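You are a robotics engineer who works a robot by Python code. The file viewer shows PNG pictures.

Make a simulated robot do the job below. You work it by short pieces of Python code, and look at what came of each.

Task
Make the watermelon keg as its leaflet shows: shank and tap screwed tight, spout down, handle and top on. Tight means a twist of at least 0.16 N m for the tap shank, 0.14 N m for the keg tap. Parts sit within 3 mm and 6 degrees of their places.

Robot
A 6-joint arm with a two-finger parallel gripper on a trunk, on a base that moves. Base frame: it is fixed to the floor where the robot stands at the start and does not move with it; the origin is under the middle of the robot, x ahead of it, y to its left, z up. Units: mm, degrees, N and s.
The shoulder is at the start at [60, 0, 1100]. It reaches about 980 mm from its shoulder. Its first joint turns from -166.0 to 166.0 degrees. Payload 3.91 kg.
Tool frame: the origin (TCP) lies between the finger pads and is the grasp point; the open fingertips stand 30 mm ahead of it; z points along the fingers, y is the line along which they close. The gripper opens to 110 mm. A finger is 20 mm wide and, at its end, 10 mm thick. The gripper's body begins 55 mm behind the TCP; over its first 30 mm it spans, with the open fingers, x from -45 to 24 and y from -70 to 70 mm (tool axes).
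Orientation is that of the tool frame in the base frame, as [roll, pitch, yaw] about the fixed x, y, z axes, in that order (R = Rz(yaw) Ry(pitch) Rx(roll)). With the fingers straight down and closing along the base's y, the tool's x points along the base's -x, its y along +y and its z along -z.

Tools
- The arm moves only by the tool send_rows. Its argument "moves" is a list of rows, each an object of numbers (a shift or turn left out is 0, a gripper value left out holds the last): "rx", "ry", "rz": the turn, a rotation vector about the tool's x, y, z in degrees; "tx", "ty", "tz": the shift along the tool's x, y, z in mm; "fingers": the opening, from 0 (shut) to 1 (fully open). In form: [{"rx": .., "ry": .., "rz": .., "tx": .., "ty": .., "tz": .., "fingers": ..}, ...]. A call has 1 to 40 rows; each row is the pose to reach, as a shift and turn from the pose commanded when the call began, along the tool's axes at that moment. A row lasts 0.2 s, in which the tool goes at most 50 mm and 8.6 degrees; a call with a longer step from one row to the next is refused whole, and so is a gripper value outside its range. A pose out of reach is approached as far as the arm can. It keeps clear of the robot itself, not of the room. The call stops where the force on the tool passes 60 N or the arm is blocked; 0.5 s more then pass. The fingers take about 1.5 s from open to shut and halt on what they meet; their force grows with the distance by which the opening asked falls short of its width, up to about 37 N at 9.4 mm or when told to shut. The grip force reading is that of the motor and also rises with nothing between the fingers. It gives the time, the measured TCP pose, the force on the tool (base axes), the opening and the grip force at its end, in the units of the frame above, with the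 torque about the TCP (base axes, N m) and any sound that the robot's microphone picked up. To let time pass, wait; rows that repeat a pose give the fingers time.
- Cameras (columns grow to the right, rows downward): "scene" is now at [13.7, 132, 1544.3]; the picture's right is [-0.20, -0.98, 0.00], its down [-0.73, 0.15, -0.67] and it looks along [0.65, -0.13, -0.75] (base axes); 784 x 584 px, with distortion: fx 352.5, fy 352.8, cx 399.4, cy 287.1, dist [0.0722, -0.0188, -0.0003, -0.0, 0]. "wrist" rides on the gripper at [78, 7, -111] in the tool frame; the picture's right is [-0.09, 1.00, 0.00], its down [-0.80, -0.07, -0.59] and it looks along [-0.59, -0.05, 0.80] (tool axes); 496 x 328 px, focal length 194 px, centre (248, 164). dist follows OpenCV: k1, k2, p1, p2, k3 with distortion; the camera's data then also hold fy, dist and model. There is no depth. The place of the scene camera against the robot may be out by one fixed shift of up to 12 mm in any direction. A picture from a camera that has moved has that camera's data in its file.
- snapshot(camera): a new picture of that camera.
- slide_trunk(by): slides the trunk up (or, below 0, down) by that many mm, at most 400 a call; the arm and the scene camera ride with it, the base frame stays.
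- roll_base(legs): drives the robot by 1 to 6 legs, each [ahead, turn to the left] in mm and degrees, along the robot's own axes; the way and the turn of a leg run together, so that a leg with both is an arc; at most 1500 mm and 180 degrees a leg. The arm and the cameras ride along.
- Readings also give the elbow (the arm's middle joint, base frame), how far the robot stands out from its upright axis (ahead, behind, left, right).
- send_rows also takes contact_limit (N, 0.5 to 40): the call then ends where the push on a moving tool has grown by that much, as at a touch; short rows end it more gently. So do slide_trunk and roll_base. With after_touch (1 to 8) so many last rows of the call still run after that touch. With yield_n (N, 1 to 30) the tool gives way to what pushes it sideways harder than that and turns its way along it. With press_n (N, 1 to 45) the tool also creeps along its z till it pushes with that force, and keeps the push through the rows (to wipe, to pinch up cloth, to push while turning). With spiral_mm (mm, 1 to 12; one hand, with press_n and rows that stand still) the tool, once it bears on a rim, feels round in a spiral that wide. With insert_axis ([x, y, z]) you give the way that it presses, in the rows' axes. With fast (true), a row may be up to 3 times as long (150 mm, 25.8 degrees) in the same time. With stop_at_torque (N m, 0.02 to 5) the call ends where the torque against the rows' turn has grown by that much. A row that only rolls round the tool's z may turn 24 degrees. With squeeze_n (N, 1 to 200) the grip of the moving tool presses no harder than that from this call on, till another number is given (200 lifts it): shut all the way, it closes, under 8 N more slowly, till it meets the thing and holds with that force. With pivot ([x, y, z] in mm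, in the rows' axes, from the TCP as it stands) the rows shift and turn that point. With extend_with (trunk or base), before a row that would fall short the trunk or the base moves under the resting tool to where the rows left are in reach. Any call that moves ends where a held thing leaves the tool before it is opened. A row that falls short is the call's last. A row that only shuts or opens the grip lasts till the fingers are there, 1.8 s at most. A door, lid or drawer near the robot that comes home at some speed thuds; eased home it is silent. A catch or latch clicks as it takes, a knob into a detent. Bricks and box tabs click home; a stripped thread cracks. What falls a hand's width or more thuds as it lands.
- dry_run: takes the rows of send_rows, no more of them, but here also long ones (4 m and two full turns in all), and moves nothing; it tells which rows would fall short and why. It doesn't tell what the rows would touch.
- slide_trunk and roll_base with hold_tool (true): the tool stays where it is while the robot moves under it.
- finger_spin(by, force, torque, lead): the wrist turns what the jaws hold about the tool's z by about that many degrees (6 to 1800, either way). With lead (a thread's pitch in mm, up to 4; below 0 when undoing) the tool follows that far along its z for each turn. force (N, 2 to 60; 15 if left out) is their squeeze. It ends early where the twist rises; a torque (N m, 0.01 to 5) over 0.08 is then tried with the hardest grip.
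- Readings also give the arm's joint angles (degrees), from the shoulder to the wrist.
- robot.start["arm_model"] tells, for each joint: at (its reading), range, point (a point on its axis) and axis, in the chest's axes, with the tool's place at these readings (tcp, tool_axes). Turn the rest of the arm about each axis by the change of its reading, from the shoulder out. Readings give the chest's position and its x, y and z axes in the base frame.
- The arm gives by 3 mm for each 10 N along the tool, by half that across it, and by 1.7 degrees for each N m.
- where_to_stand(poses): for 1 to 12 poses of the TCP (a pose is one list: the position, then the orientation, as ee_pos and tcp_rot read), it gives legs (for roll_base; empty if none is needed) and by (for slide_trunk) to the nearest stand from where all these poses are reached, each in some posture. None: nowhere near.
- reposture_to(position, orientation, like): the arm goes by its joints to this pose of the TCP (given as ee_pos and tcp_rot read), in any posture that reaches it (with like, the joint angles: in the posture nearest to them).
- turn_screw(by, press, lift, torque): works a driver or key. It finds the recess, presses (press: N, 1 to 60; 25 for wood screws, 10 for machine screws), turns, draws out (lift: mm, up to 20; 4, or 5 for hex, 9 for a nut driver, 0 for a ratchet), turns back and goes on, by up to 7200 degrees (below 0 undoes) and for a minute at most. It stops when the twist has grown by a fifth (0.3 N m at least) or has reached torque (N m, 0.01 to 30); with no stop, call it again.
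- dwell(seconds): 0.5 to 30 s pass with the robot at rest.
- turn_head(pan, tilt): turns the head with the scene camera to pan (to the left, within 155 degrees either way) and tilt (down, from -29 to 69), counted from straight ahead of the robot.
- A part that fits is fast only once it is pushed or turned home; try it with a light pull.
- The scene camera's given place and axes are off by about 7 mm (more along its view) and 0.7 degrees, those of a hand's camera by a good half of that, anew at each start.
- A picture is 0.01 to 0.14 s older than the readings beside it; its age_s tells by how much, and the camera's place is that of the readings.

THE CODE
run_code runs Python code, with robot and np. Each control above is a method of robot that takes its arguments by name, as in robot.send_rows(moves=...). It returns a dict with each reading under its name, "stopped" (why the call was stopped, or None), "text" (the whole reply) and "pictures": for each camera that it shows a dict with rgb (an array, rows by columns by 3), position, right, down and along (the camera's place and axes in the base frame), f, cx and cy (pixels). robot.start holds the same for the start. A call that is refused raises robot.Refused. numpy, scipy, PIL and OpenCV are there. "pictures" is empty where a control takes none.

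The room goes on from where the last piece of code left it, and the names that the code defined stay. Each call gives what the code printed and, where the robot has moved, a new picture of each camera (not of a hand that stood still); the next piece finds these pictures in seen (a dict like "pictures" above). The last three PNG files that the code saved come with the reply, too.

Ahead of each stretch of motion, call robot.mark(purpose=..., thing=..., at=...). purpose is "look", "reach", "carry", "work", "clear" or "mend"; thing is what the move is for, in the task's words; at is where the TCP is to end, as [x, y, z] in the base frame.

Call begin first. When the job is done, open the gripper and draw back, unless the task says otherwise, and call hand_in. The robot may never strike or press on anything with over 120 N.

Request:
begin()

```text
The code runs in /workdir/runs/start0.
time: 0.0
ee_pos: [392.5, 174.7, 1294.4]
tcp_rot: [180.0, 0.0, 180.0]
wrist_force: [1.3, -0.4, 0.3]
ft_torque: [-0.01, 0.02, 0.04]
width: 110.0
gripper_force: 0.1
joint angles: [-27.5, -4.9, 0.0, 101.1, 0.0, 83.9, 27.5]
elbow: [62.6, 2.5, 1504.0]
trunk travel left (down, up): [-525.0, 85.0]
robot x, y, heading: [4.2, -0.3, -0.0]
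stands out: [445.0, 260.0, 263.0, 263.0]
chest position: [-0.3, -0.0, 1100.6]
chest axes: [[1.0, 0.0, 0.0], [0.0, 1.0, 0.0], [0.0, 0.0, 1.0]]
head pan, tilt: [-11.3, 48.3]
at 0 s; pictures: scene, wrist
```

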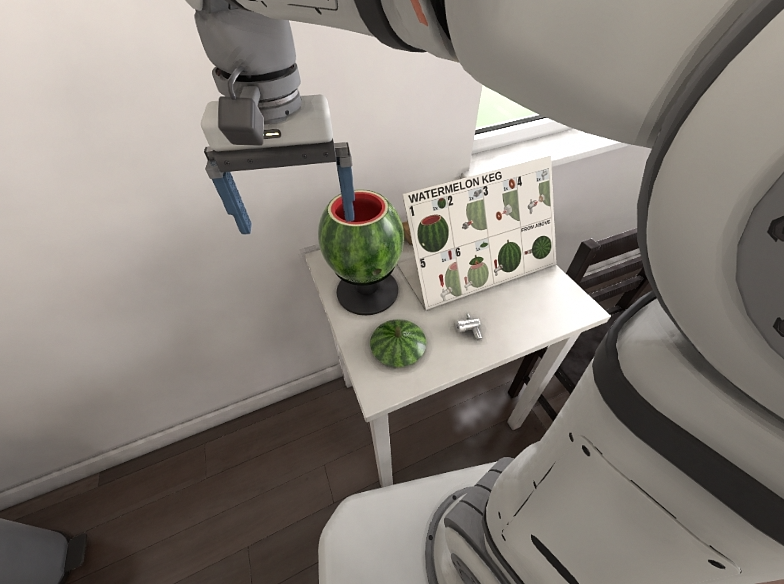

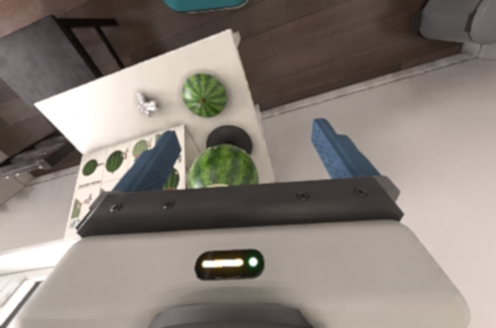

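```python
from PIL import Image
import cv2, json
print({k:(v if k not in('pictures',) else None) for k,v in robot.start.items() if k!='text'})
P=robot.start['pictures']
for k,v in P.items():
    print(k,{a:(b if a!='rgb' else b.shape) for a,b in v.items()})
def crop(pic,box,s,name):
    im=Image.fromarray(pic['rgb'] if isinstance(pic,dict) else pic).crop(box)
    im=im.resize((int(im.width*s),int(im.height*s)),Image.LANCZOS); im.save(name)
crop(P['scene'],(390,145,570,320),6,'leaf.png')
crop(P['scene'],(290,170,520,400),5,'tab.png')
```

```text
{'stopped': None, 'time': 0.0, 'ee_pos': [392.5, 174.7, 1294.4], 'tcp_rot': [180.0, 0.0, 180.0], 'wrist_force': [1.3, -0.4, 0.3], 'ft_torque': [-0.01, 0.02, 0.04], 'width': 110.0, 'gripper_force': 0.1, 'joint angles': [-27.5, -4.9, 0.0, 101.1, 0.0, 83.9, 27.5], 'elbow': [62.6, 2.5, 1504.0], 'trunk travel left (down, up)': [-525.0, 85.0], 'robot x, y, heading': [4.2, -0.3, -0.0], 'stands out': [445.0, 260.0, 263.0, 263.0], 'chest position': [-0.3, -0.0, 1100.6], 'chest axes': [[1.0, 0.0, 0.0], [0.0, 1.0, 0.0], [0.0, 0.0, 1.0]], 'head pan, tilt': [-11.3, 48.3], 'pictures': None, 'arm_model': {'at': [-27.53, -4.93, 0.0, 101.07, 0.0, 83.86, 27.53], 'range': [[-164.0, 164.0], [-84.0, 118.0], [0.0, 0.0], [2.0, 147.0], [-164.0, 164.0], [-115.0, 115.0], [-172.0, 172.0]], 'point': [[60.0, 0.0, -159.8], [60.0, 0.0, 0.2], [50.8, -4.8, 119.7], [62.9, 1.5, 401.9], [170.8, 57.8, 426.8], [392.7, 173.4, 399.9], [392.7, 173.4, 329.9]], 'axis': [[0.0, 0.0, -1.0], [-0.4623, 0.8867, 0.0], [0.0, 0.0, 0.0], [-0.4623, 0.8867, 0.0], [0.8816, 0.4596, -0.1069], [-0.4623, 0.8867, 0.0], [0.0001, 0.0, -1.0]], 'slides': [False, False, False, False, False, False, False], 'tcp': [392.7, 173.4, 194.9], 'tool_axes': [[-1.0, 0.0, -0.0001], [0.0, 1.0, 0.0], [0.0001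, 0.0, -1.0]]}}
scene {'position': array([  13.7,  132. , 1544.3]), 'right': array([-0.1958, -0.9806,  0.    ]), 'down': array([-0.7317,  0.1461, -0.6657]), 'along': array([ 0.6528, -0.1304, -0.7462]), 'f': 352.5, 'cx': 399.4, 'cy': 287.1, 'fy': 352.8, 'dist': array([ 0.0722, -0.0188, -0.0003, -0.    ,  0.    ]), 'model': 'radial', 'age_s': 0.102, 'rgb': (584, 784, 3)}
wrist {'position': array([ 314.9,  180.2, 1404.8]), 'right': array([ 0.0871,  0.9962, -0.0012]), 'down': array([ 0.8011, -0.0694,  0.5946]), 'along': array([ 0.5922, -0.0529, -0.804 ]), 'f': 193.8, 'cx': 248.0, 'cy': 164.0, 'age_s': 0.109, 'rgb': (328, 496, 3)}
at 0 s; pictures: leaf.png, tab.png
```

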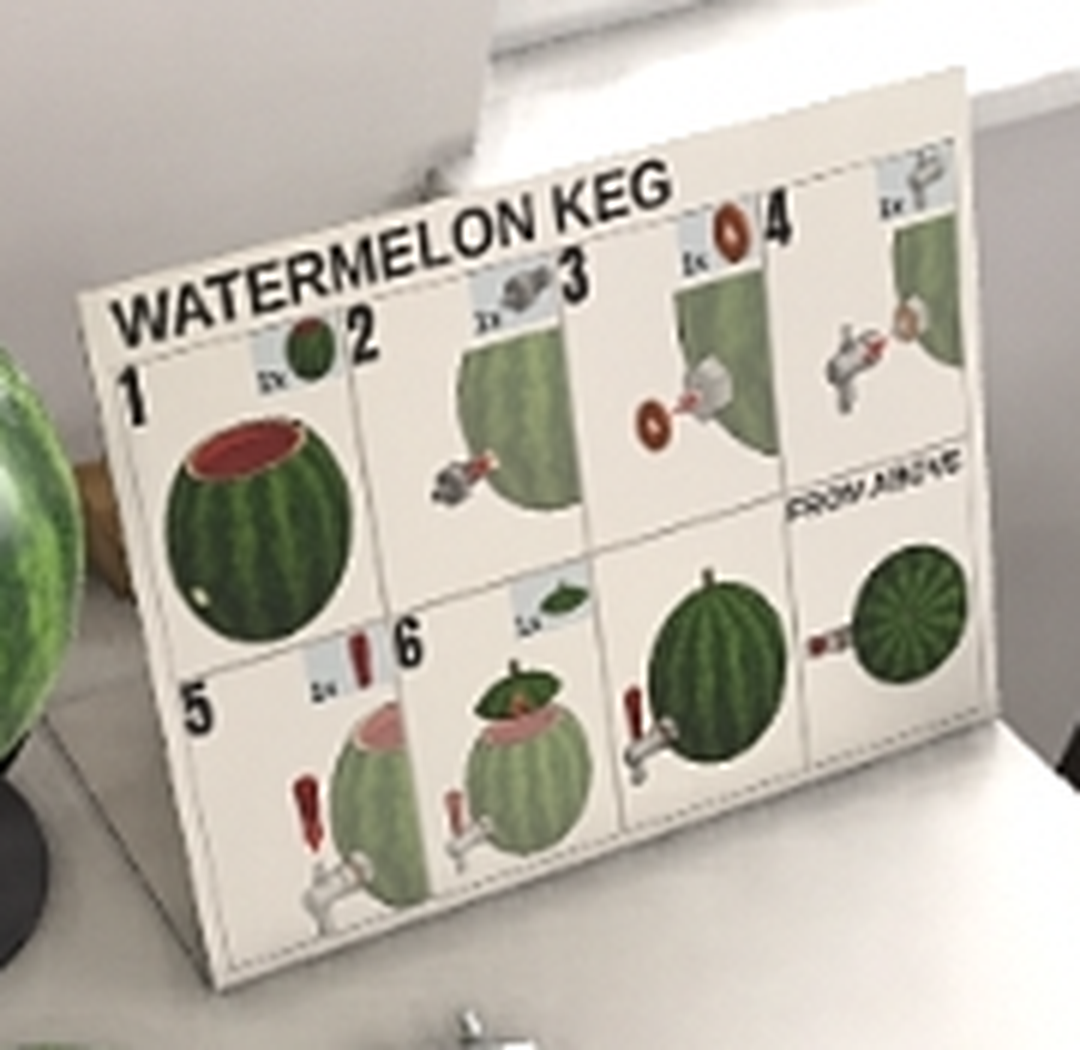

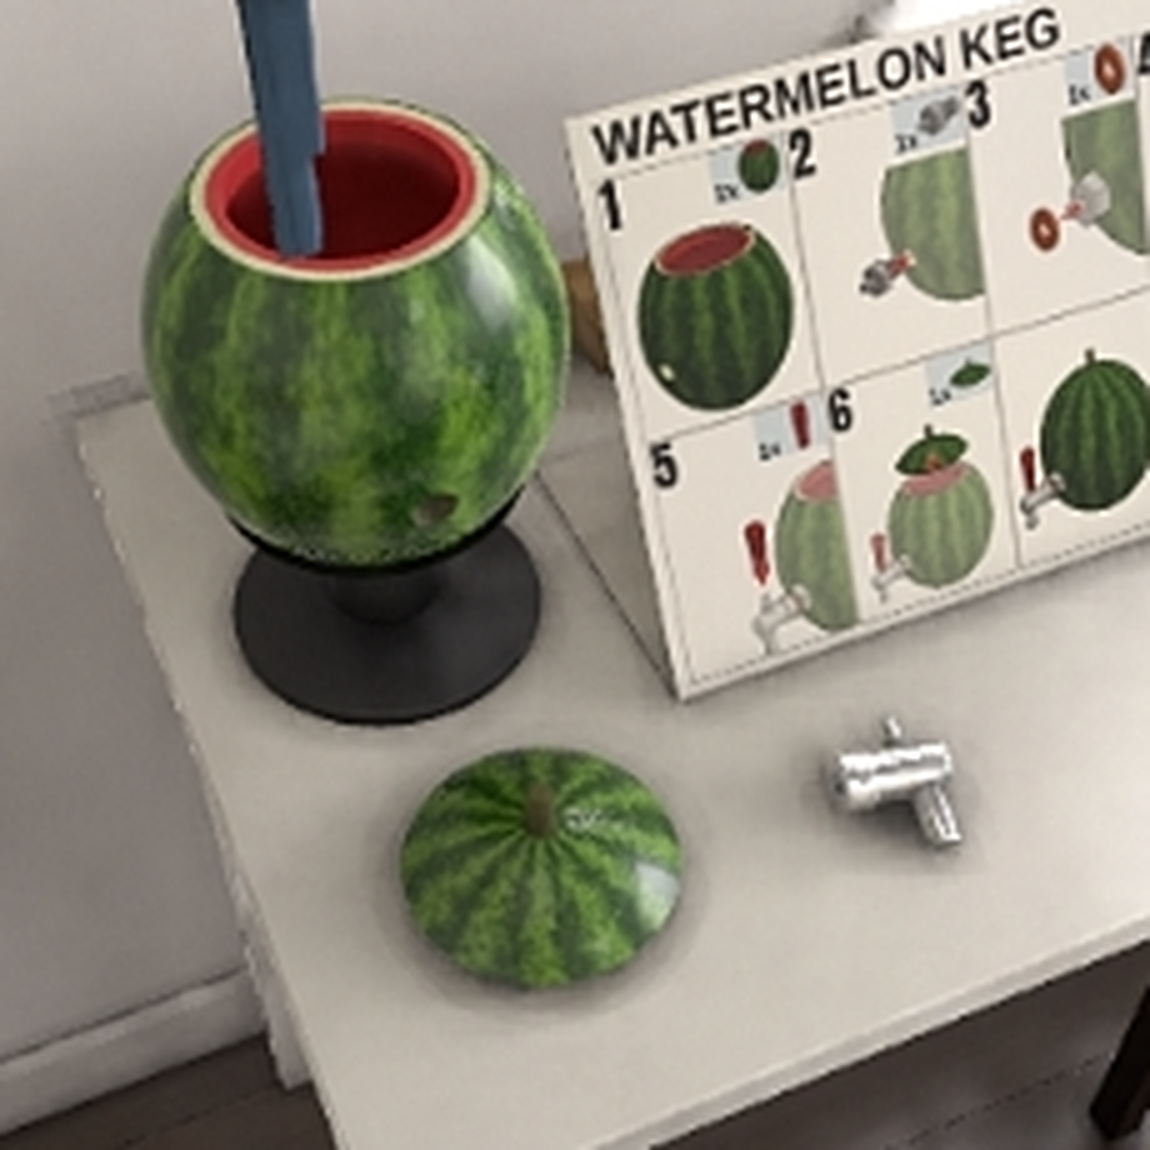

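```python
crop(P['wrist'],(0,0,496,250),3,'w.png')
r=robot.snapshot(camera='scene'); print(r['text'])
crop(r['pictures']['scene'],(380,190,440,270),12,'b.png')
crop(r['pictures']['scene'],(480,100,680,440),3,'c.png')
```

```text
taken
at 0 s; pictures: w.png, b.png, c.png
```

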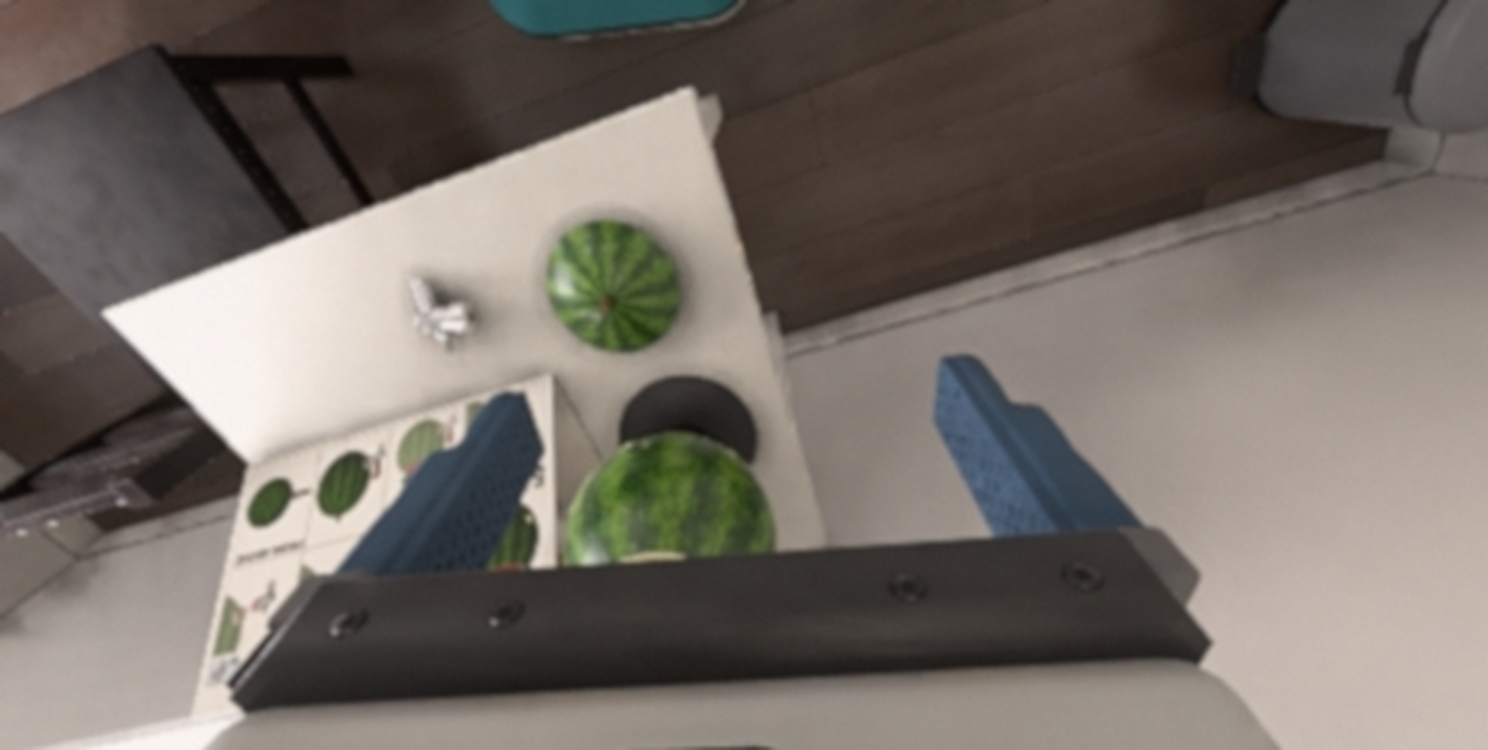

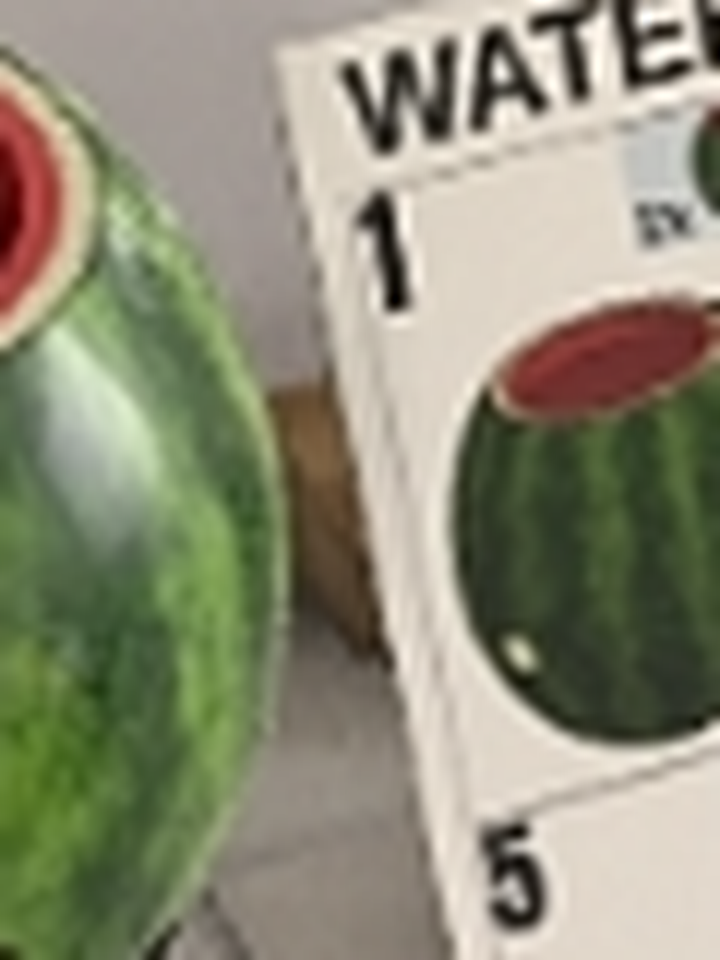

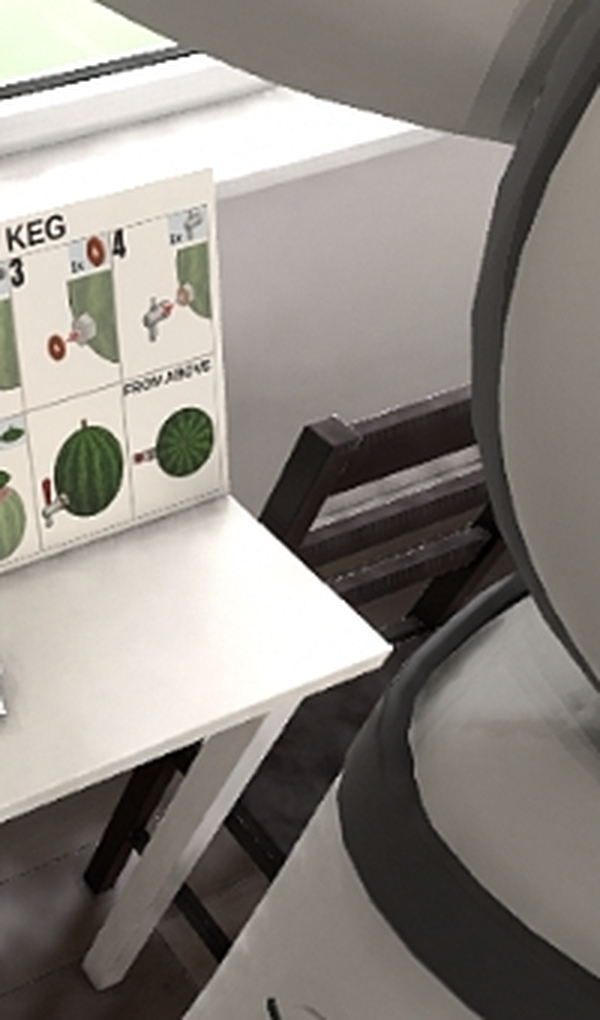

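```python
from scipy.spatial.transform import Rotation as Rot
np.set_printoptions(precision=1,suppress=True)
def KD(p):
    K=np.array([[p['f'],0,p['cx']],[0,p.get('fy',p['f']),p['cy']],[0,0,1.]])
    return K,np.array(p.get('dist',np.zeros(5)),float)
def RM(p):
    R=np.array([p['right'],p['down'],p['along']],float).T
    u,s,vt=np.linalg.svd(R); return u@vt
def ray(p,uv):
    K,D=KD(p)
    n=cv2.undistortPoints(np.array([[uv]],float),K,D)[0,0]
    d=RM(p)@np.array([n[0],n[1],1]); return np.array(p['position'],float),d/np.linalg.norm(d)
def proj(p,X):
    K,D=KD(p); X=np.atleast_2d(np.array(X,float))
    Xc=(X-np.array(p['position']))@RM(p)
    return cv2.projectPoints(Xc,np.zeros(3),np.zeros(3),K,D)[0][:,0]
def onz(p,uv,z):
    o,d=ray(p,uv); return o+d*(z-o[2])/d[2]
def onplane(p,uv,P0,n):
    o,d=ray(p,uv); return o+d*((np.array(P0)-o)@n)/(d@n)
def tri(*obs):
    A=np.zeros((3,3));b=np.zeros(3);R=[]
    for p,uv in obs:
        o,d=ray(p,uv);M=np.eye(3)-np.outer(d,d);A+=M;b+=M@o;R.append((o,M))
    X=np.linalg.solve(A,b); return X,[round(float(np.linalg.norm(M@(X-o))),1) for o,M in R]
S0,W0=P['scene'],P['wrist']
print('FL',tri((S0,(366,418)),(W0,(231,29))))
print('FR',tri((S0,(610,316)),(W0,(34.5,104.5))))
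print('leafL',tri((S0,(426.3,310)),(W0,(184,125))))
print('leafR',tri((S0,(556,265)),(W0,(82,155))))
print('stem',tri((S0,(398,327.5)),(W0,(202.5,101))))
print('tap',tri((S0,(468,324)),(W0,(148,106))))
for z in (740,760,780):
    print(z,[onz(S0,uv,z) for uv in [(366,418),(610,316),(305,254),(367.5,291),(411,244),(426.3,310),(556,265)]])
```

```text
FL (array([327.3, 138.3, 775.6]), [5.7, 5.7])
FR (array([ 471. , -526.9,  785.3]), [2.1, 2.1])
leafL (array([577.8, -58.1, 794.8]), [4.8, 4.8])
leafR (array([ 659.5, -468.7,  804.3]), [3.0, 3.0])
stem (array([480.7,  40.6, 871.8]), [1.7, 1.7])
tap (array([ 497.7, -144.2,  815.3]), [3.5, 3.5])
740 [array([340.3, 144.4, 740. ]), array([ 496.3, -563.6,  740. ]), array([922.8, 269.7, 740. ]), array([720.8,  89.2, 740. ]), array([903.5, -86.2, 740. ]), array([615.3, -67.4, 740. ]), array([ 712. , -517.4,  740. ])]
760 [array([332.1, 144.1, 760. ]), array([ 484.3, -546.3,  760. ]), array([900.2, 266.3, 760. ]), array([703.2,  90.3, 760. ]), array([881.4, -80.8, 760. ]), array([600.3, -62.4, 760. ]), array([ 694.7, -501.2,  760. ])]
780 [array([324. , 143.8, 780. ]), array([ 472.3, -529. ,  780. ]), array([877.6, 262.9, 780. ]), array([685.6,  91.4, 780. ]), array([859.3, -75.4, 780. ]), array([585.4, -57.5, 780. ]), array([ 677.3, -485.1,  780. ])]
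at 0 s; pictures: none, as the robot has not moved
```

```python
a=np.radians(12.2); U=np.array([np.cos(a),np.sin(a),0]); V=np.array([-np.sin(a),np.cos(a),0]); Z=np.array([0,0,1.])
Mc=np.array([686,91,780.])
print('rim',[onplane(S0,uv,Mc,U) for uv in [(358,207),(328,209),(388,206)]])
print('wide',[onplane(S0,uv,Mc,U) for uv in [(318.5,235),(404,233)]])
for back in (80,100,120): print('hole',back,onplane(S0,(376.7,272),Mc-U*back,U))
L0=onz(S0,(426.3,310),780)
print('leaf top L',onplane(S0,(403,194),L0,V), L0)
L1=onz(S0,(556,265),780)
print('leaf top R',onplane(S0,(550.5,156.5),L1,V),L1)
print('line',onz(S0,(397.5,263),780),onz(S0,(409,259),780))
print('block',onz(S0,(412,245),780),onz(S0,(405,241),780))
print('base front',onz(S0,(346,497),300),onz(S0,(490,463),300),onz(S0,(346,497),200))
print('wall',onz(S0,(0,508),0),onz(S0,(340,378),0))

AM=robot.start['arm_model']
def Rof(rpy): return Rot.from_euler('xyz',rpy,degrees=True).as_matrix()
def rpy(R): return Rot.from_matrix(R).as_euler('xyz',degrees=True)
last=robot.start
def cur(): return np.array(last['ee_pos'],float),Rof(last['tcp_rot'])
def show(r,keys=('time','ee_pos','tcp_rot','wrist_force','ft_torque','width','gripper_force','joint angles','stopped')):
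    print({k:r.get(k) for k in keys})
def fk(q):
    T=np.eye(4);pts=[]
    for i in range(7):
        ax=np.array(AM['axis'][i]);pt=np.array(AM['point'][i])
        pts.append(T[:3,:3]@pt+T[:3,3])
        if np.linalg.norm(ax)<.5: continue
        R=Rot.from_rotvec(ax/np.linalg.norm(ax)*np.radians(q[i]-AM['at'][i])).as_matrix()
        M=np.eye(4);M[:3,:3]=R;M[:3,3]=pt-R@pt;T=T@M
    return T[:3,:3]@np.array(AM['tcp'])+T[:3,3],T[:3,:3]@np.array(AM['tool_axes']).T,pts
print(fk(AM['at'])[:2]); print(fk([0]*7))
```

```text
rim [array([ 685.6,   93. , 1068.4]), array([ 671.3,  158.9, 1082. ]), array([ 700.9,   22.1, 1050.7])]
wide [array([ 664.5,  190.2, 1020.1]), array([709.8, -19.2, 955.9])]
hole 80 [608.9  69.2 931.2]
hole 100 [587.9  71.4 952.8]
hole 120 [567.   73.6 974.4]
leaf top L [ 744.8  -23.  1048.7] [585.4 -57.5 780. ]
leaf top R [ 833.1 -451.4 1049.5] [ 677.3 -485.1  780. ]
line [781.4 -15.3 780. ] [791.8 -54.  780. ]
block [853.9 -77.5 780. ] [877.6 -59.3 780. ]
base front [295.  241.5 300. ] [ 298.9 -223.4  300. ] [317.7 250.3 200. ]
wall [ 598.3 1487.4    0. ] [853.1 252.    0. ]
(array([392.7, 173.4, 194.9]), array([[-1.,  0.,  0.],
       [ 0.,  1.,  0.],
       [-0.,  0., -1.]]))
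(array([ 60. ,  -0.1, 975.1]), array([[ 1., -0., -0.],
       [ 0.,  1., -0.],
       [ 0.,  0.,  1.]]), [array([  60. ,    0. , -159.8]), array([60. ,  0. ,  0.2]), array([ 59.9,  -0. , 120.1]), array([ 97.8,  -0. , 400.1]), array([ 60. ,   0. , 518.5]), array([ 60. ,  -0.1, 770.1]), array([ 60. ,  -0.1, 840.1])])
at 0 s; pictures: none, as the robot has not moved
```

```python
robot.mark(purpose='look',thing='tap shank, washer and handle',at=[392.5,174.7,1294.4])
r=robot.turn_head(pan=85,tilt=32); last=r; show(r)
```

```text
{'time': 2.1, 'ee_pos': [392.5, 174.7, 1294.4], 'tcp_rot': [180.0, 0.0, 180.0], 'wrist_force': [0.1, -0.5, 0.3], 'ft_torque': [0.0, 0.04, 0.03], 'width': 110.0, 'gripper_force': 0.0, 'joint angles': [-27.5, -4.9, 0.0, 101.1, 0.0, 83.9, 27.5], 'stopped': None}
at 2 s; pictures: scene, wrist
```

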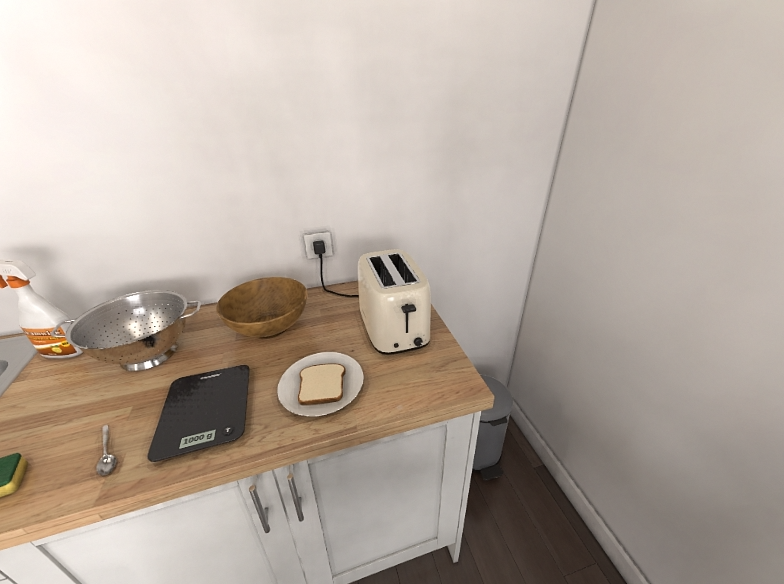

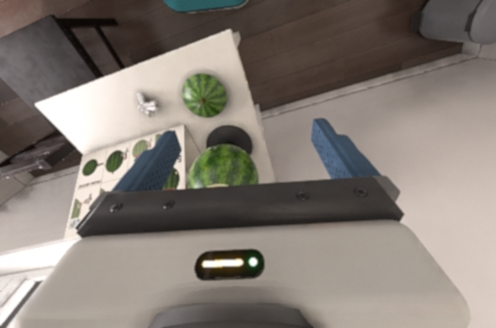

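```python
from scipy.optimize import least_squares
SL=seen['scene']
print('counter',onz(SL,(493,403),900),onz(SL,(0,540),900), 'floor',onz(SL,(455,562),0),onz(SL,(508,415),0))
def chest(r=None):
    r=r or last
    return np.array(r['chest position'],float),np.array(r['chest axes'],float).T
IDX=[0,1,3,4,5,6]
LO=np.array([AM['range'][i][0] for i in IDX]);HI=np.array([AM['range'][i][1] for i in IDX])
def ik(p,R,q0=None,ch=None,bounded=True):
    c,C=ch or chest()
    pl=C.T@(np.array(p)-c);Rl=C.T@R
    q0=np.array(q0 if q0 is not None else last['joint angles'],float)
    def f(x):
        q=np.zeros(7);q[IDX]=x
        t,Rr,_=fk(q)
        return np.r_[(t-pl),Rot.from_matrix(Rr@Rl.T).as_rotvec()*300]
    x0=np.clip(q0[IDX],LO+.1,HI-.1)
    s=least_squares(f,x0,bounds=(LO,HI)) if bounded else least_squares(f,x0)
    q=np.zeros(7);q[IDX]=s.x
    return q,round(float(np.linalg.norm(s.fun)),1)
def frame(z,x):
    z=np.array(z,float);z/=np.linalg.norm(z);x=np.array(x,float);x=x-z*(x@z);x/=np.linalg.norm(x)
    return np.array([x,np.cross(z,x),z]).T
# wrist camera in tool frame
p0,R0=np.array(robot.start['ee_pos']),Rof(robot.start['tcp_rot'])
CAMp=R0.T@(W0['position']-p0);CAMR=R0.T@RM(W0)
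print(CAMp,np.round(CAMR,3).tolist())
def wcam(p,R):
    M=R@CAMR
    return dict(position=np.array(p)+R@CAMp,right=M[:,0],down=M[:,1],along=M[:,2],f=W0['f'],cx=248.,cy=164.)
def uvz(u,v,z): return U*u+V*v+Z*z
def touv(p): p=np.array(p); return np.array([p@U,p@V,p[2]])
print('sill',[touv(onplane(S0,uv,U*u,U)) for uv in [(552,165),(626,144),(466,172)] for u in (880,914)])
for tilt in (25,35):
  for xx,nm in ((V,'camL'),(-V,'camR')):
    t=np.radians(tilt);R=frame(U*np.sin(t)-Z*np.cos(t),xx)
    p=uvz(800,-300 if nm=='camL' else -330,1180)
    c=wcam(p,R);print(tilt,nm,ik(p,R),touv(c['position']),proj(c,[uvz(830,-255,800),uvz(830,-400,800),uvz(830,-600,800)]))
```

```text
counter [201.1 799.7 900. ] [-687.6  613.2  900. ] floor [190.5 841.1   0. ] [ 613.6 1445.2   -0. ]
[  77.6    5.5 -110.4] [[-0.087, -0.801, -0.592], [0.996, -0.069, -0.053], [0.001, -0.595, 0.804]]
sill [array([ 880. , -814.8,  896.3]), array([ 914., -853.,  870.]), array([  880. , -1139.6,   899.6]), array([  914. , -1190.9,   873.5]), array([ 880. , -464.5,  955.8]), array([ 914. , -488.4,  932. ])]
25 camL (array([11.5, 55. ,  0. , 30.4, 10.3, 71.7, 65. ]), 0.0) [ 758.3 -222.4 1282.4] [[183.   47.4]
 [199.5 114. ]
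 [214.5 174.9]]
25 camR (array([  13.7,   64.6,    0. ,   11.2,   10.7,   81.5, -115.3]), 0.8) [ 748.4 -407.6 1277.7] [[ 307.6   94.6]
 [ 314.7   18.4]
 [ 332.5 -170.9]]
35 camL (array([12.5, 46.3,  0. , 49.8, 17.5, 52.7, 58.5]), 0.0) [ 741.2 -222.4 1273.6] [[149.4  52.1]
 [172.7 120.6]
 [193.6 182.3]]
35 camR (array([  14.8,   49.5,    0. ,   43.9,   18.3,   56.1, -123.1]), 0.0) [ 732.2 -407.6 1267.3] [[ 337.9   96.1]
 [ 353.1   14.6]
 [ 392.7 -198.3]]
at 2 s; pictures: none, as the robot has not moved
```

```python
from scipy.spatial.transform import Slerp
from scipy.interpolate import PchipInterpolator
CMD=None   # last commanded pose
FING=1.0
def base_pose():
    p,R=cur()
    if CMD is not None and np.linalg.norm(CMD[0]-p)<6 and np.degrees(Rot.from_matrix(CMD[1]@R.T).magnitude())<2.5: return CMD
    return p,R
def row(p0,R0,p,R,f=None):
    t=R0.T@(np.array(p)-p0);rv=np.degrees(Rot.from_matrix(R0.T@R).as_rotvec())
    d=dict(tx=float(t[0]),ty=float(t[1]),tz=float(t[2]),rx=float(rv[0]),ry=float(rv[1]),rz=float(rv[2]))
    if f is not None: d['fingers']=float(np.clip(f,0,1))
    return d
def plan(wps,v=42,w=7.5,blend=0.0,start=None,ease=True):
    """wps: list of (p,R,f or None). returns list of poses, one for each row"""
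    p0,R0=start or base_pose()
    Ps=[np.array(p0)];Rs=[R0];Fs=[FING]
    for wp in wps:
        Ps.append(np.array(wp[0],float));Rs.append(wp[1] if wp[1] is not None else Rs[-1]);Fs.append(wp[2] if len(wp)>2 and wp[2] is not None else Fs[-1])
    Ps=np.array(Ps);RR=Rot.from_matrix(np.array(Rs))
    seg=[max(np.linalg.norm(Ps[i+1]-Ps[i])/v,np.degrees((RR[i+1]*RR[i].inv()).magnitude())/w,1e-3) for i in range(len(Ps)-1)]
    s=np.r_[0,np.cumsum(seg)];T=s[-1];sl=Slerp(s,RR)
    def at(x):
        x=np.clip(x,0,T)
        b=min(blend,x,T-x)
        xs=np.clip(x+np.linspace(-b,b,9),0,T)
        p=np.array([np.interp(xs,s,Ps[:,k]).mean() for k in range(3)])
        return p,sl(xs).mean().as_matrix(),float(np.interp(x,s,Fs))
    if ease and T>1.5:
        n=int(np.ceil(T+1.2));wts=np.ones(n);wts[0]=.5;wts[-1]=.35
        if n>4: wts[-2]=.75; 
        while T/wts.sum()>1.0: wts=np.insert(wts,1,1.)
    else:
        n=max(1,int(np.ceil(T)));wts=np.ones(n)
    xs=np.cumsum(wts)/wts.sum()*T
    return [at(x) for x in xs]
def check(poses,q0=None,verbose=True):
    q=q0 if q0 is not None else last['joint angles'];out=[]
    for p,R,*_ in poses:
        q,e=ik(p,R,q);out.append(np.r_[q[IDX],e])
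    out=np.array(out)
    if verbose: print('n',len(poses),'qmin',out.min(0),'qmax',out.max(0),'end',out[-1],'maxstep',np.abs(np.diff(out[:,:6],axis=0)).max(0) if len(out)>1 else None)
    return out
def send(poses,fing=True,quiet=False,**kw):
    global last,CMD,FING
    r=None
    for i in range(0,len(poses),40):
        ch=poses[i:i+40];p0,R0=base_pose()
        rows=[row(p0,R0,p,R,(f if fing and abs(f-FING)>1e-6 else None)) for p,R,f in ch]
        r=robot.send_rows(moves=rows,**kw);last=r
        if fing: FING=ch[-1][2]
        CMD=(np.array(ch[-1][0]),ch[-1][1]) if not r['stopped'] and not any(k in kw for k in('press_n','yield_n')) else None
        if r['stopped']: break
    if not quiet: show(r)
    return r
def go(wps,v=42,w=7.5,blend=1.5,**kw):
    return send(plan(wps,v,w,blend),**kw)
t=np.radians(30);Rl=frame(U*np.sin(t)-Z*np.cos(t),V);pl=uvz(805,-250,1180)
ps=plan([(pl,Rl)]);check(ps)
robot.mark(purpose='look',thing='tap shank, washer and handle',at=pl.tolist())
r=robot.turn_head(pan=-8,tilt=45); last=r
r=send(ps)
```

```text
n 14 qmin [-24.9  -3.8  48.6   0.5  56.5  27.8   0. ] qmax [  8.   46.2 100.8  12.4  81.8  65.8   0. ] end [ 8.  46.2 48.6 11.8 57.4 65.8  0. ] maxstep [5.2 5.4 7.4 1.5 3.6 5.3]
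{'time': 7.7, 'ee_pos': [840.7, -74.9, 1180.9], 'tcp_rot': [149.9, -0.2, 102.3], 'wrist_force': [0.4, 0.4, 0.6], 'ft_torque': [0.03, 0.01, 0.0], 'width': 110.0, 'gripper_force': 0.1, 'joint angles': [8.1, 46.3, 0.0, 48.0, 12.1, 57.9, 65.7], 'stopped': None}
at 8 s; pictures: scene, wrist
```

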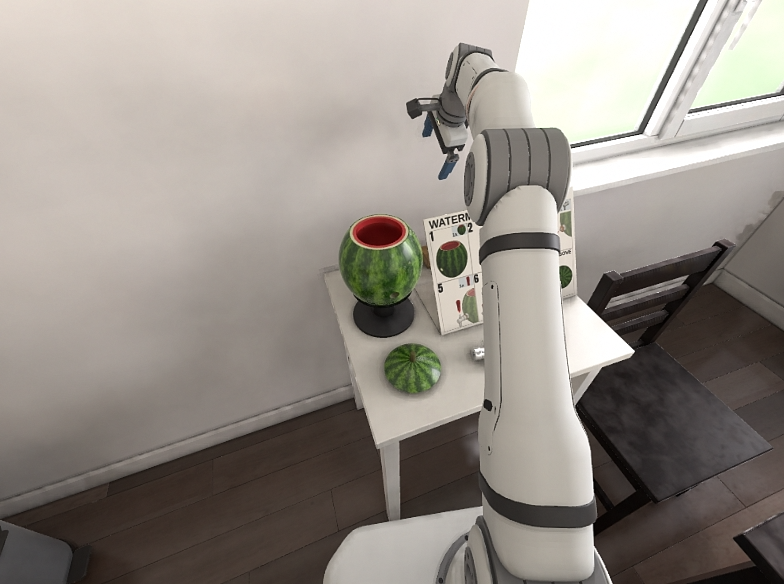

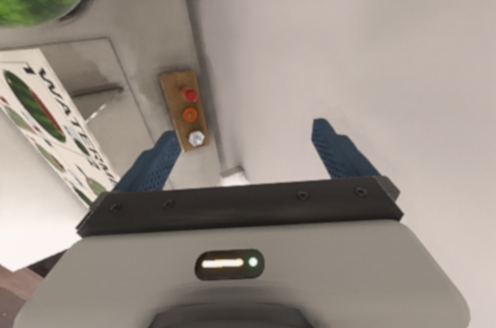

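```python
W1=seen['wrist'];S1=seen['scene']
def grid(pic,box,s,name,step=10,marks=None):
    rgb=pic['rgb'] if isinstance(pic,dict) else pic
    x0,y0,x1,y1=box
    im=cv2.resize(np.ascontiguousarray(rgb[y0:y1,x0:x1]),None,fx=s,fy=s,interpolation=cv2.INTER_CUBIC)
    T=lambda u,v:(int(round((u-x0+.5)*s)),int(round((v-y0+.5)*s)))
    for x in range((x0//step+1)*step,x1,step):
        X=T(x,0)[0];cv2.line(im,(X,0),(X,8),(255,255,0),1);cv2.putText(im,str(x),(X-12,20),0,.38,(255,255,0),1)
    for y in range((y0//step+1)*step,y1,step):
        Y=T(0,y)[1];cv2.line(im,(0,Y),(8,Y),(255,255,0),1);cv2.putText(im,str(y),(10,Y+4),0,.38,(255,255,0),1)
    if marks is not None:
        for u,v in np.array(marks).reshape(-1,2): cv2.circle(im,T(u,v),1,(0,255,255),-1)
    Image.fromarray(im).save(name)
def avg(cam,n=6):
    ps=[robot.snapshot(camera=cam)['pictures'][cam] for _ in range(n)]
    p=dict(ps[-1]);p['rgb']=np.mean([q['rgb'].astype(float) for q in ps],0).round().astype(np.uint8);return p
W1=avg('wrist');S1=avg('scene')
grid(W1,(140,55,240,165),10,'a.png')
grid(W1,(0,0,260,230),4,'b.png',20)
grid(S1,(315,200,480,410),5,'c.png')
print(touv(W1['position']))
for z in(780,820,850):
    print(z,[touv(onz(W1,uv,z)) for uv in [(190,95),(191,115),(197,138),(160,73),(194,69),(210,145),(183,153)]])
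```

```text
[ 755.5 -171.8 1282.2]
780 [array([ 864.4, -304.8,  780. ]), array([ 853.8, -354. ,  780. ]), array([ 853. , -421.8,  780. ]), array([ 812.3, -245.2,  780. ]), array([ 889. , -249.7,  780. ]), array([ 884.8, -456.5,  780. ]), array([ 804. , -452.7,  780. ])]
820 [array([ 855.7, -294.2,  820. ]), array([ 845.9, -339.5,  820. ]), array([ 845.3, -401.9,  820. ]), array([ 807.8, -239.4,  820. ]), array([ 878.4, -243.5,  820. ]), array([ 874.5, -433.8,  820. ]), array([ 800.1, -430.3,  820. ])]
850 [array([ 849.2, -286.3,  850. ]), array([ 840.1, -328.6,  850. ]), array([ 839.4, -387. ,  850. ]), array([ 804.4, -235. ,  850. ]), array([ 870.4, -238.9,  850. ]), array([ 866.7, -416.8,  850. ]), array([ 797.3, -413.5,  850. ])]
at 8 s; pictures: a.png, b.png, c.png
```

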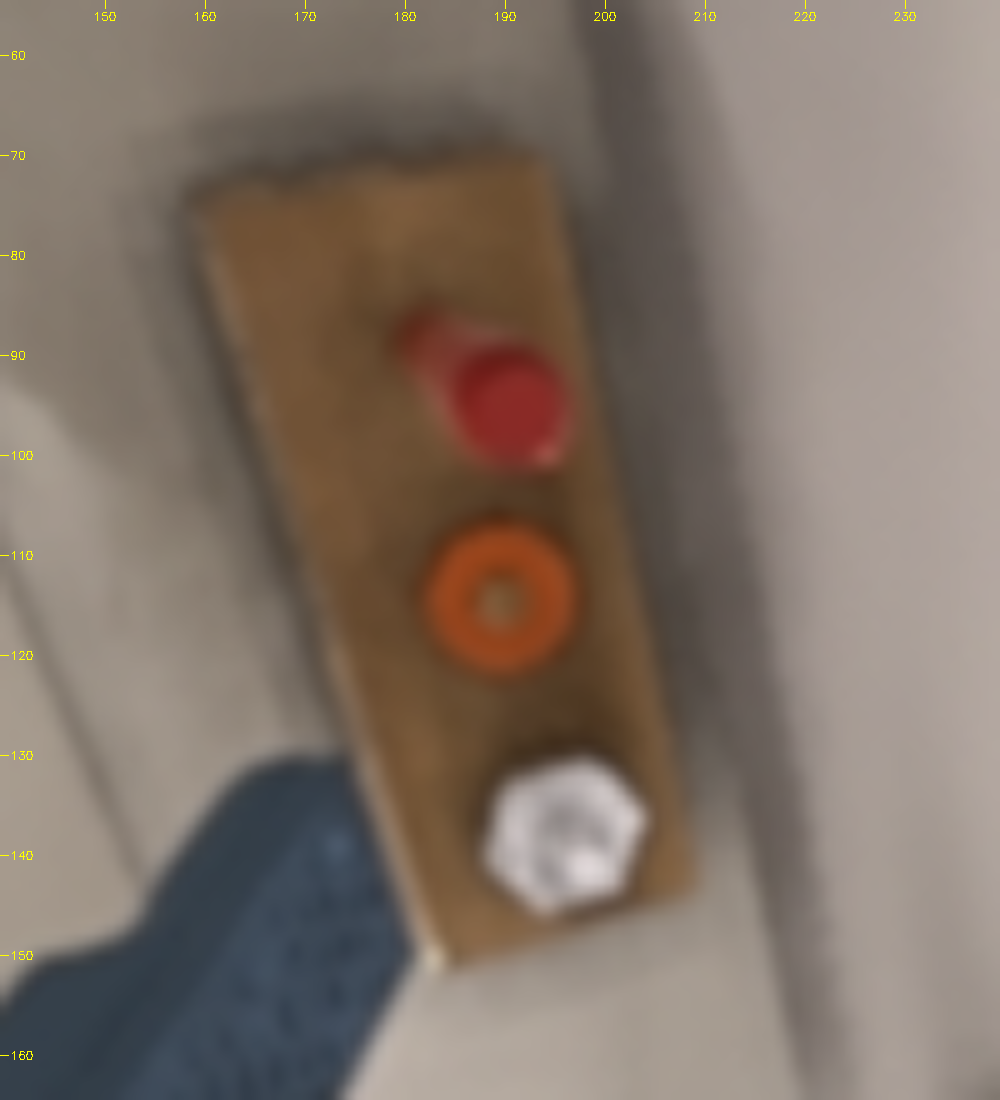

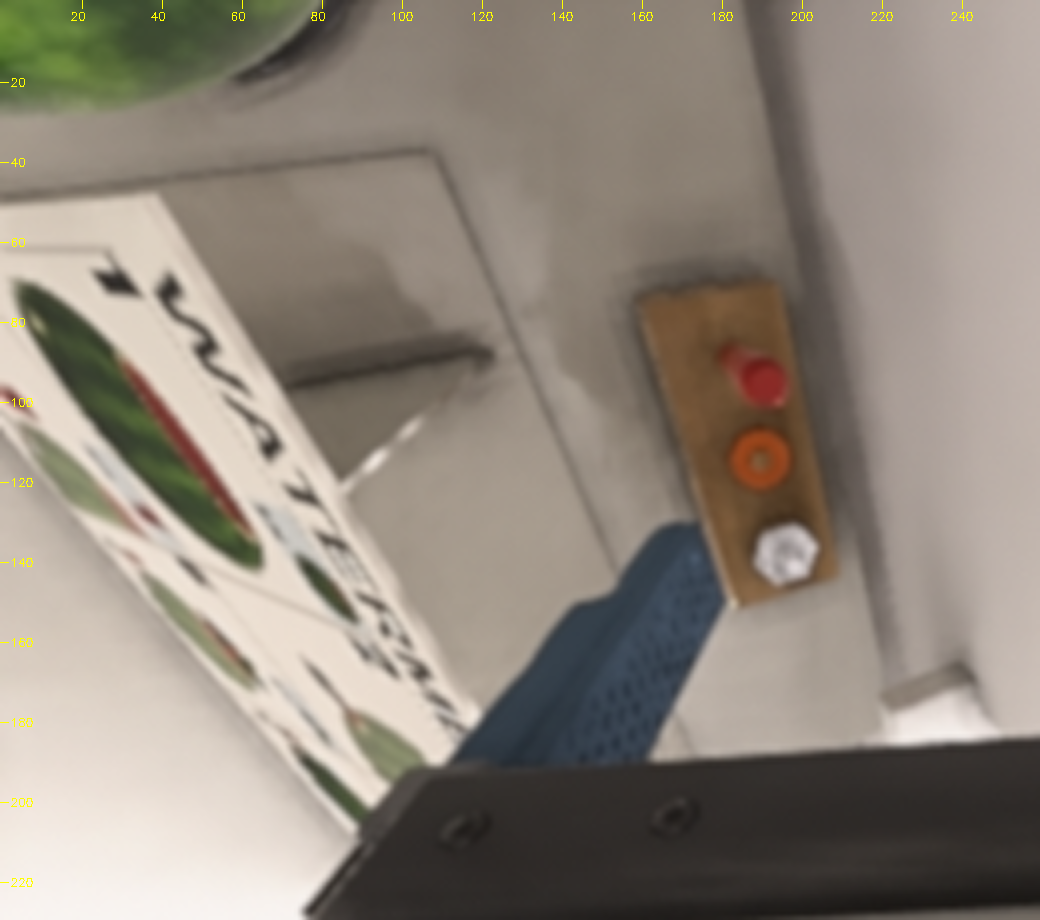

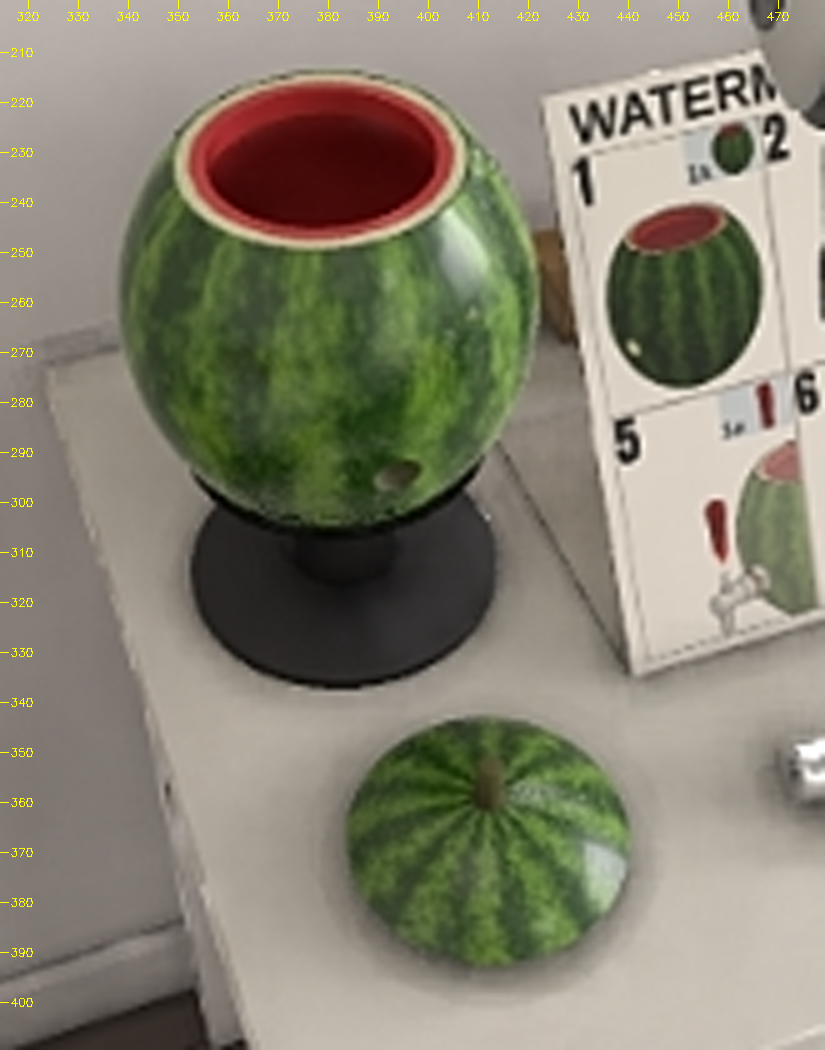

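```python
grid(S0,(300,300,640,584),3.5,'a.png',20)
grid(S1,(310,330,660,584),3.5,'b.png',20)
grid(W0,(0,0,300,150),4,'c.png',20)
print(S1['position'],last['stands out'],last['trunk travel left (down, up)'],last['chest position'],last['robot x, y, heading'])
t=0
Rdn=frame(-Z,-U)
print(robot.where_to_stand(poses=[list(uvz(840,-390,860))+list(rpy(Rdn)), list(uvz(500,-56,945))+list(rpy(frame(U,-Z)))]))
```

```text
[  18.6  137.  1549.8] [913.0, 260.0, 263.0, 263.0] [-525.0, 85.0] [-0.1, -0.0, 1100.6] [4.2, -0.3, -0.0]
solution.py:74: UserWarning: Gimbal lock detected. Setting third angle to zero since it is not possible to uniquely determine all angles.
{'stopped': None, 'text': 'legs: [[0.0, -56.3], [270.4, 0.0], [0.0, 41.3]]\nby: 0.0', 'legs': [[0.0, -56.3], [270.4, 0.0], [0.0, 41.3]], 'by': 0.0, 'pictures': {}}
at 8 s; pictures: scene, wrist, a.png, b.png, c.png
```

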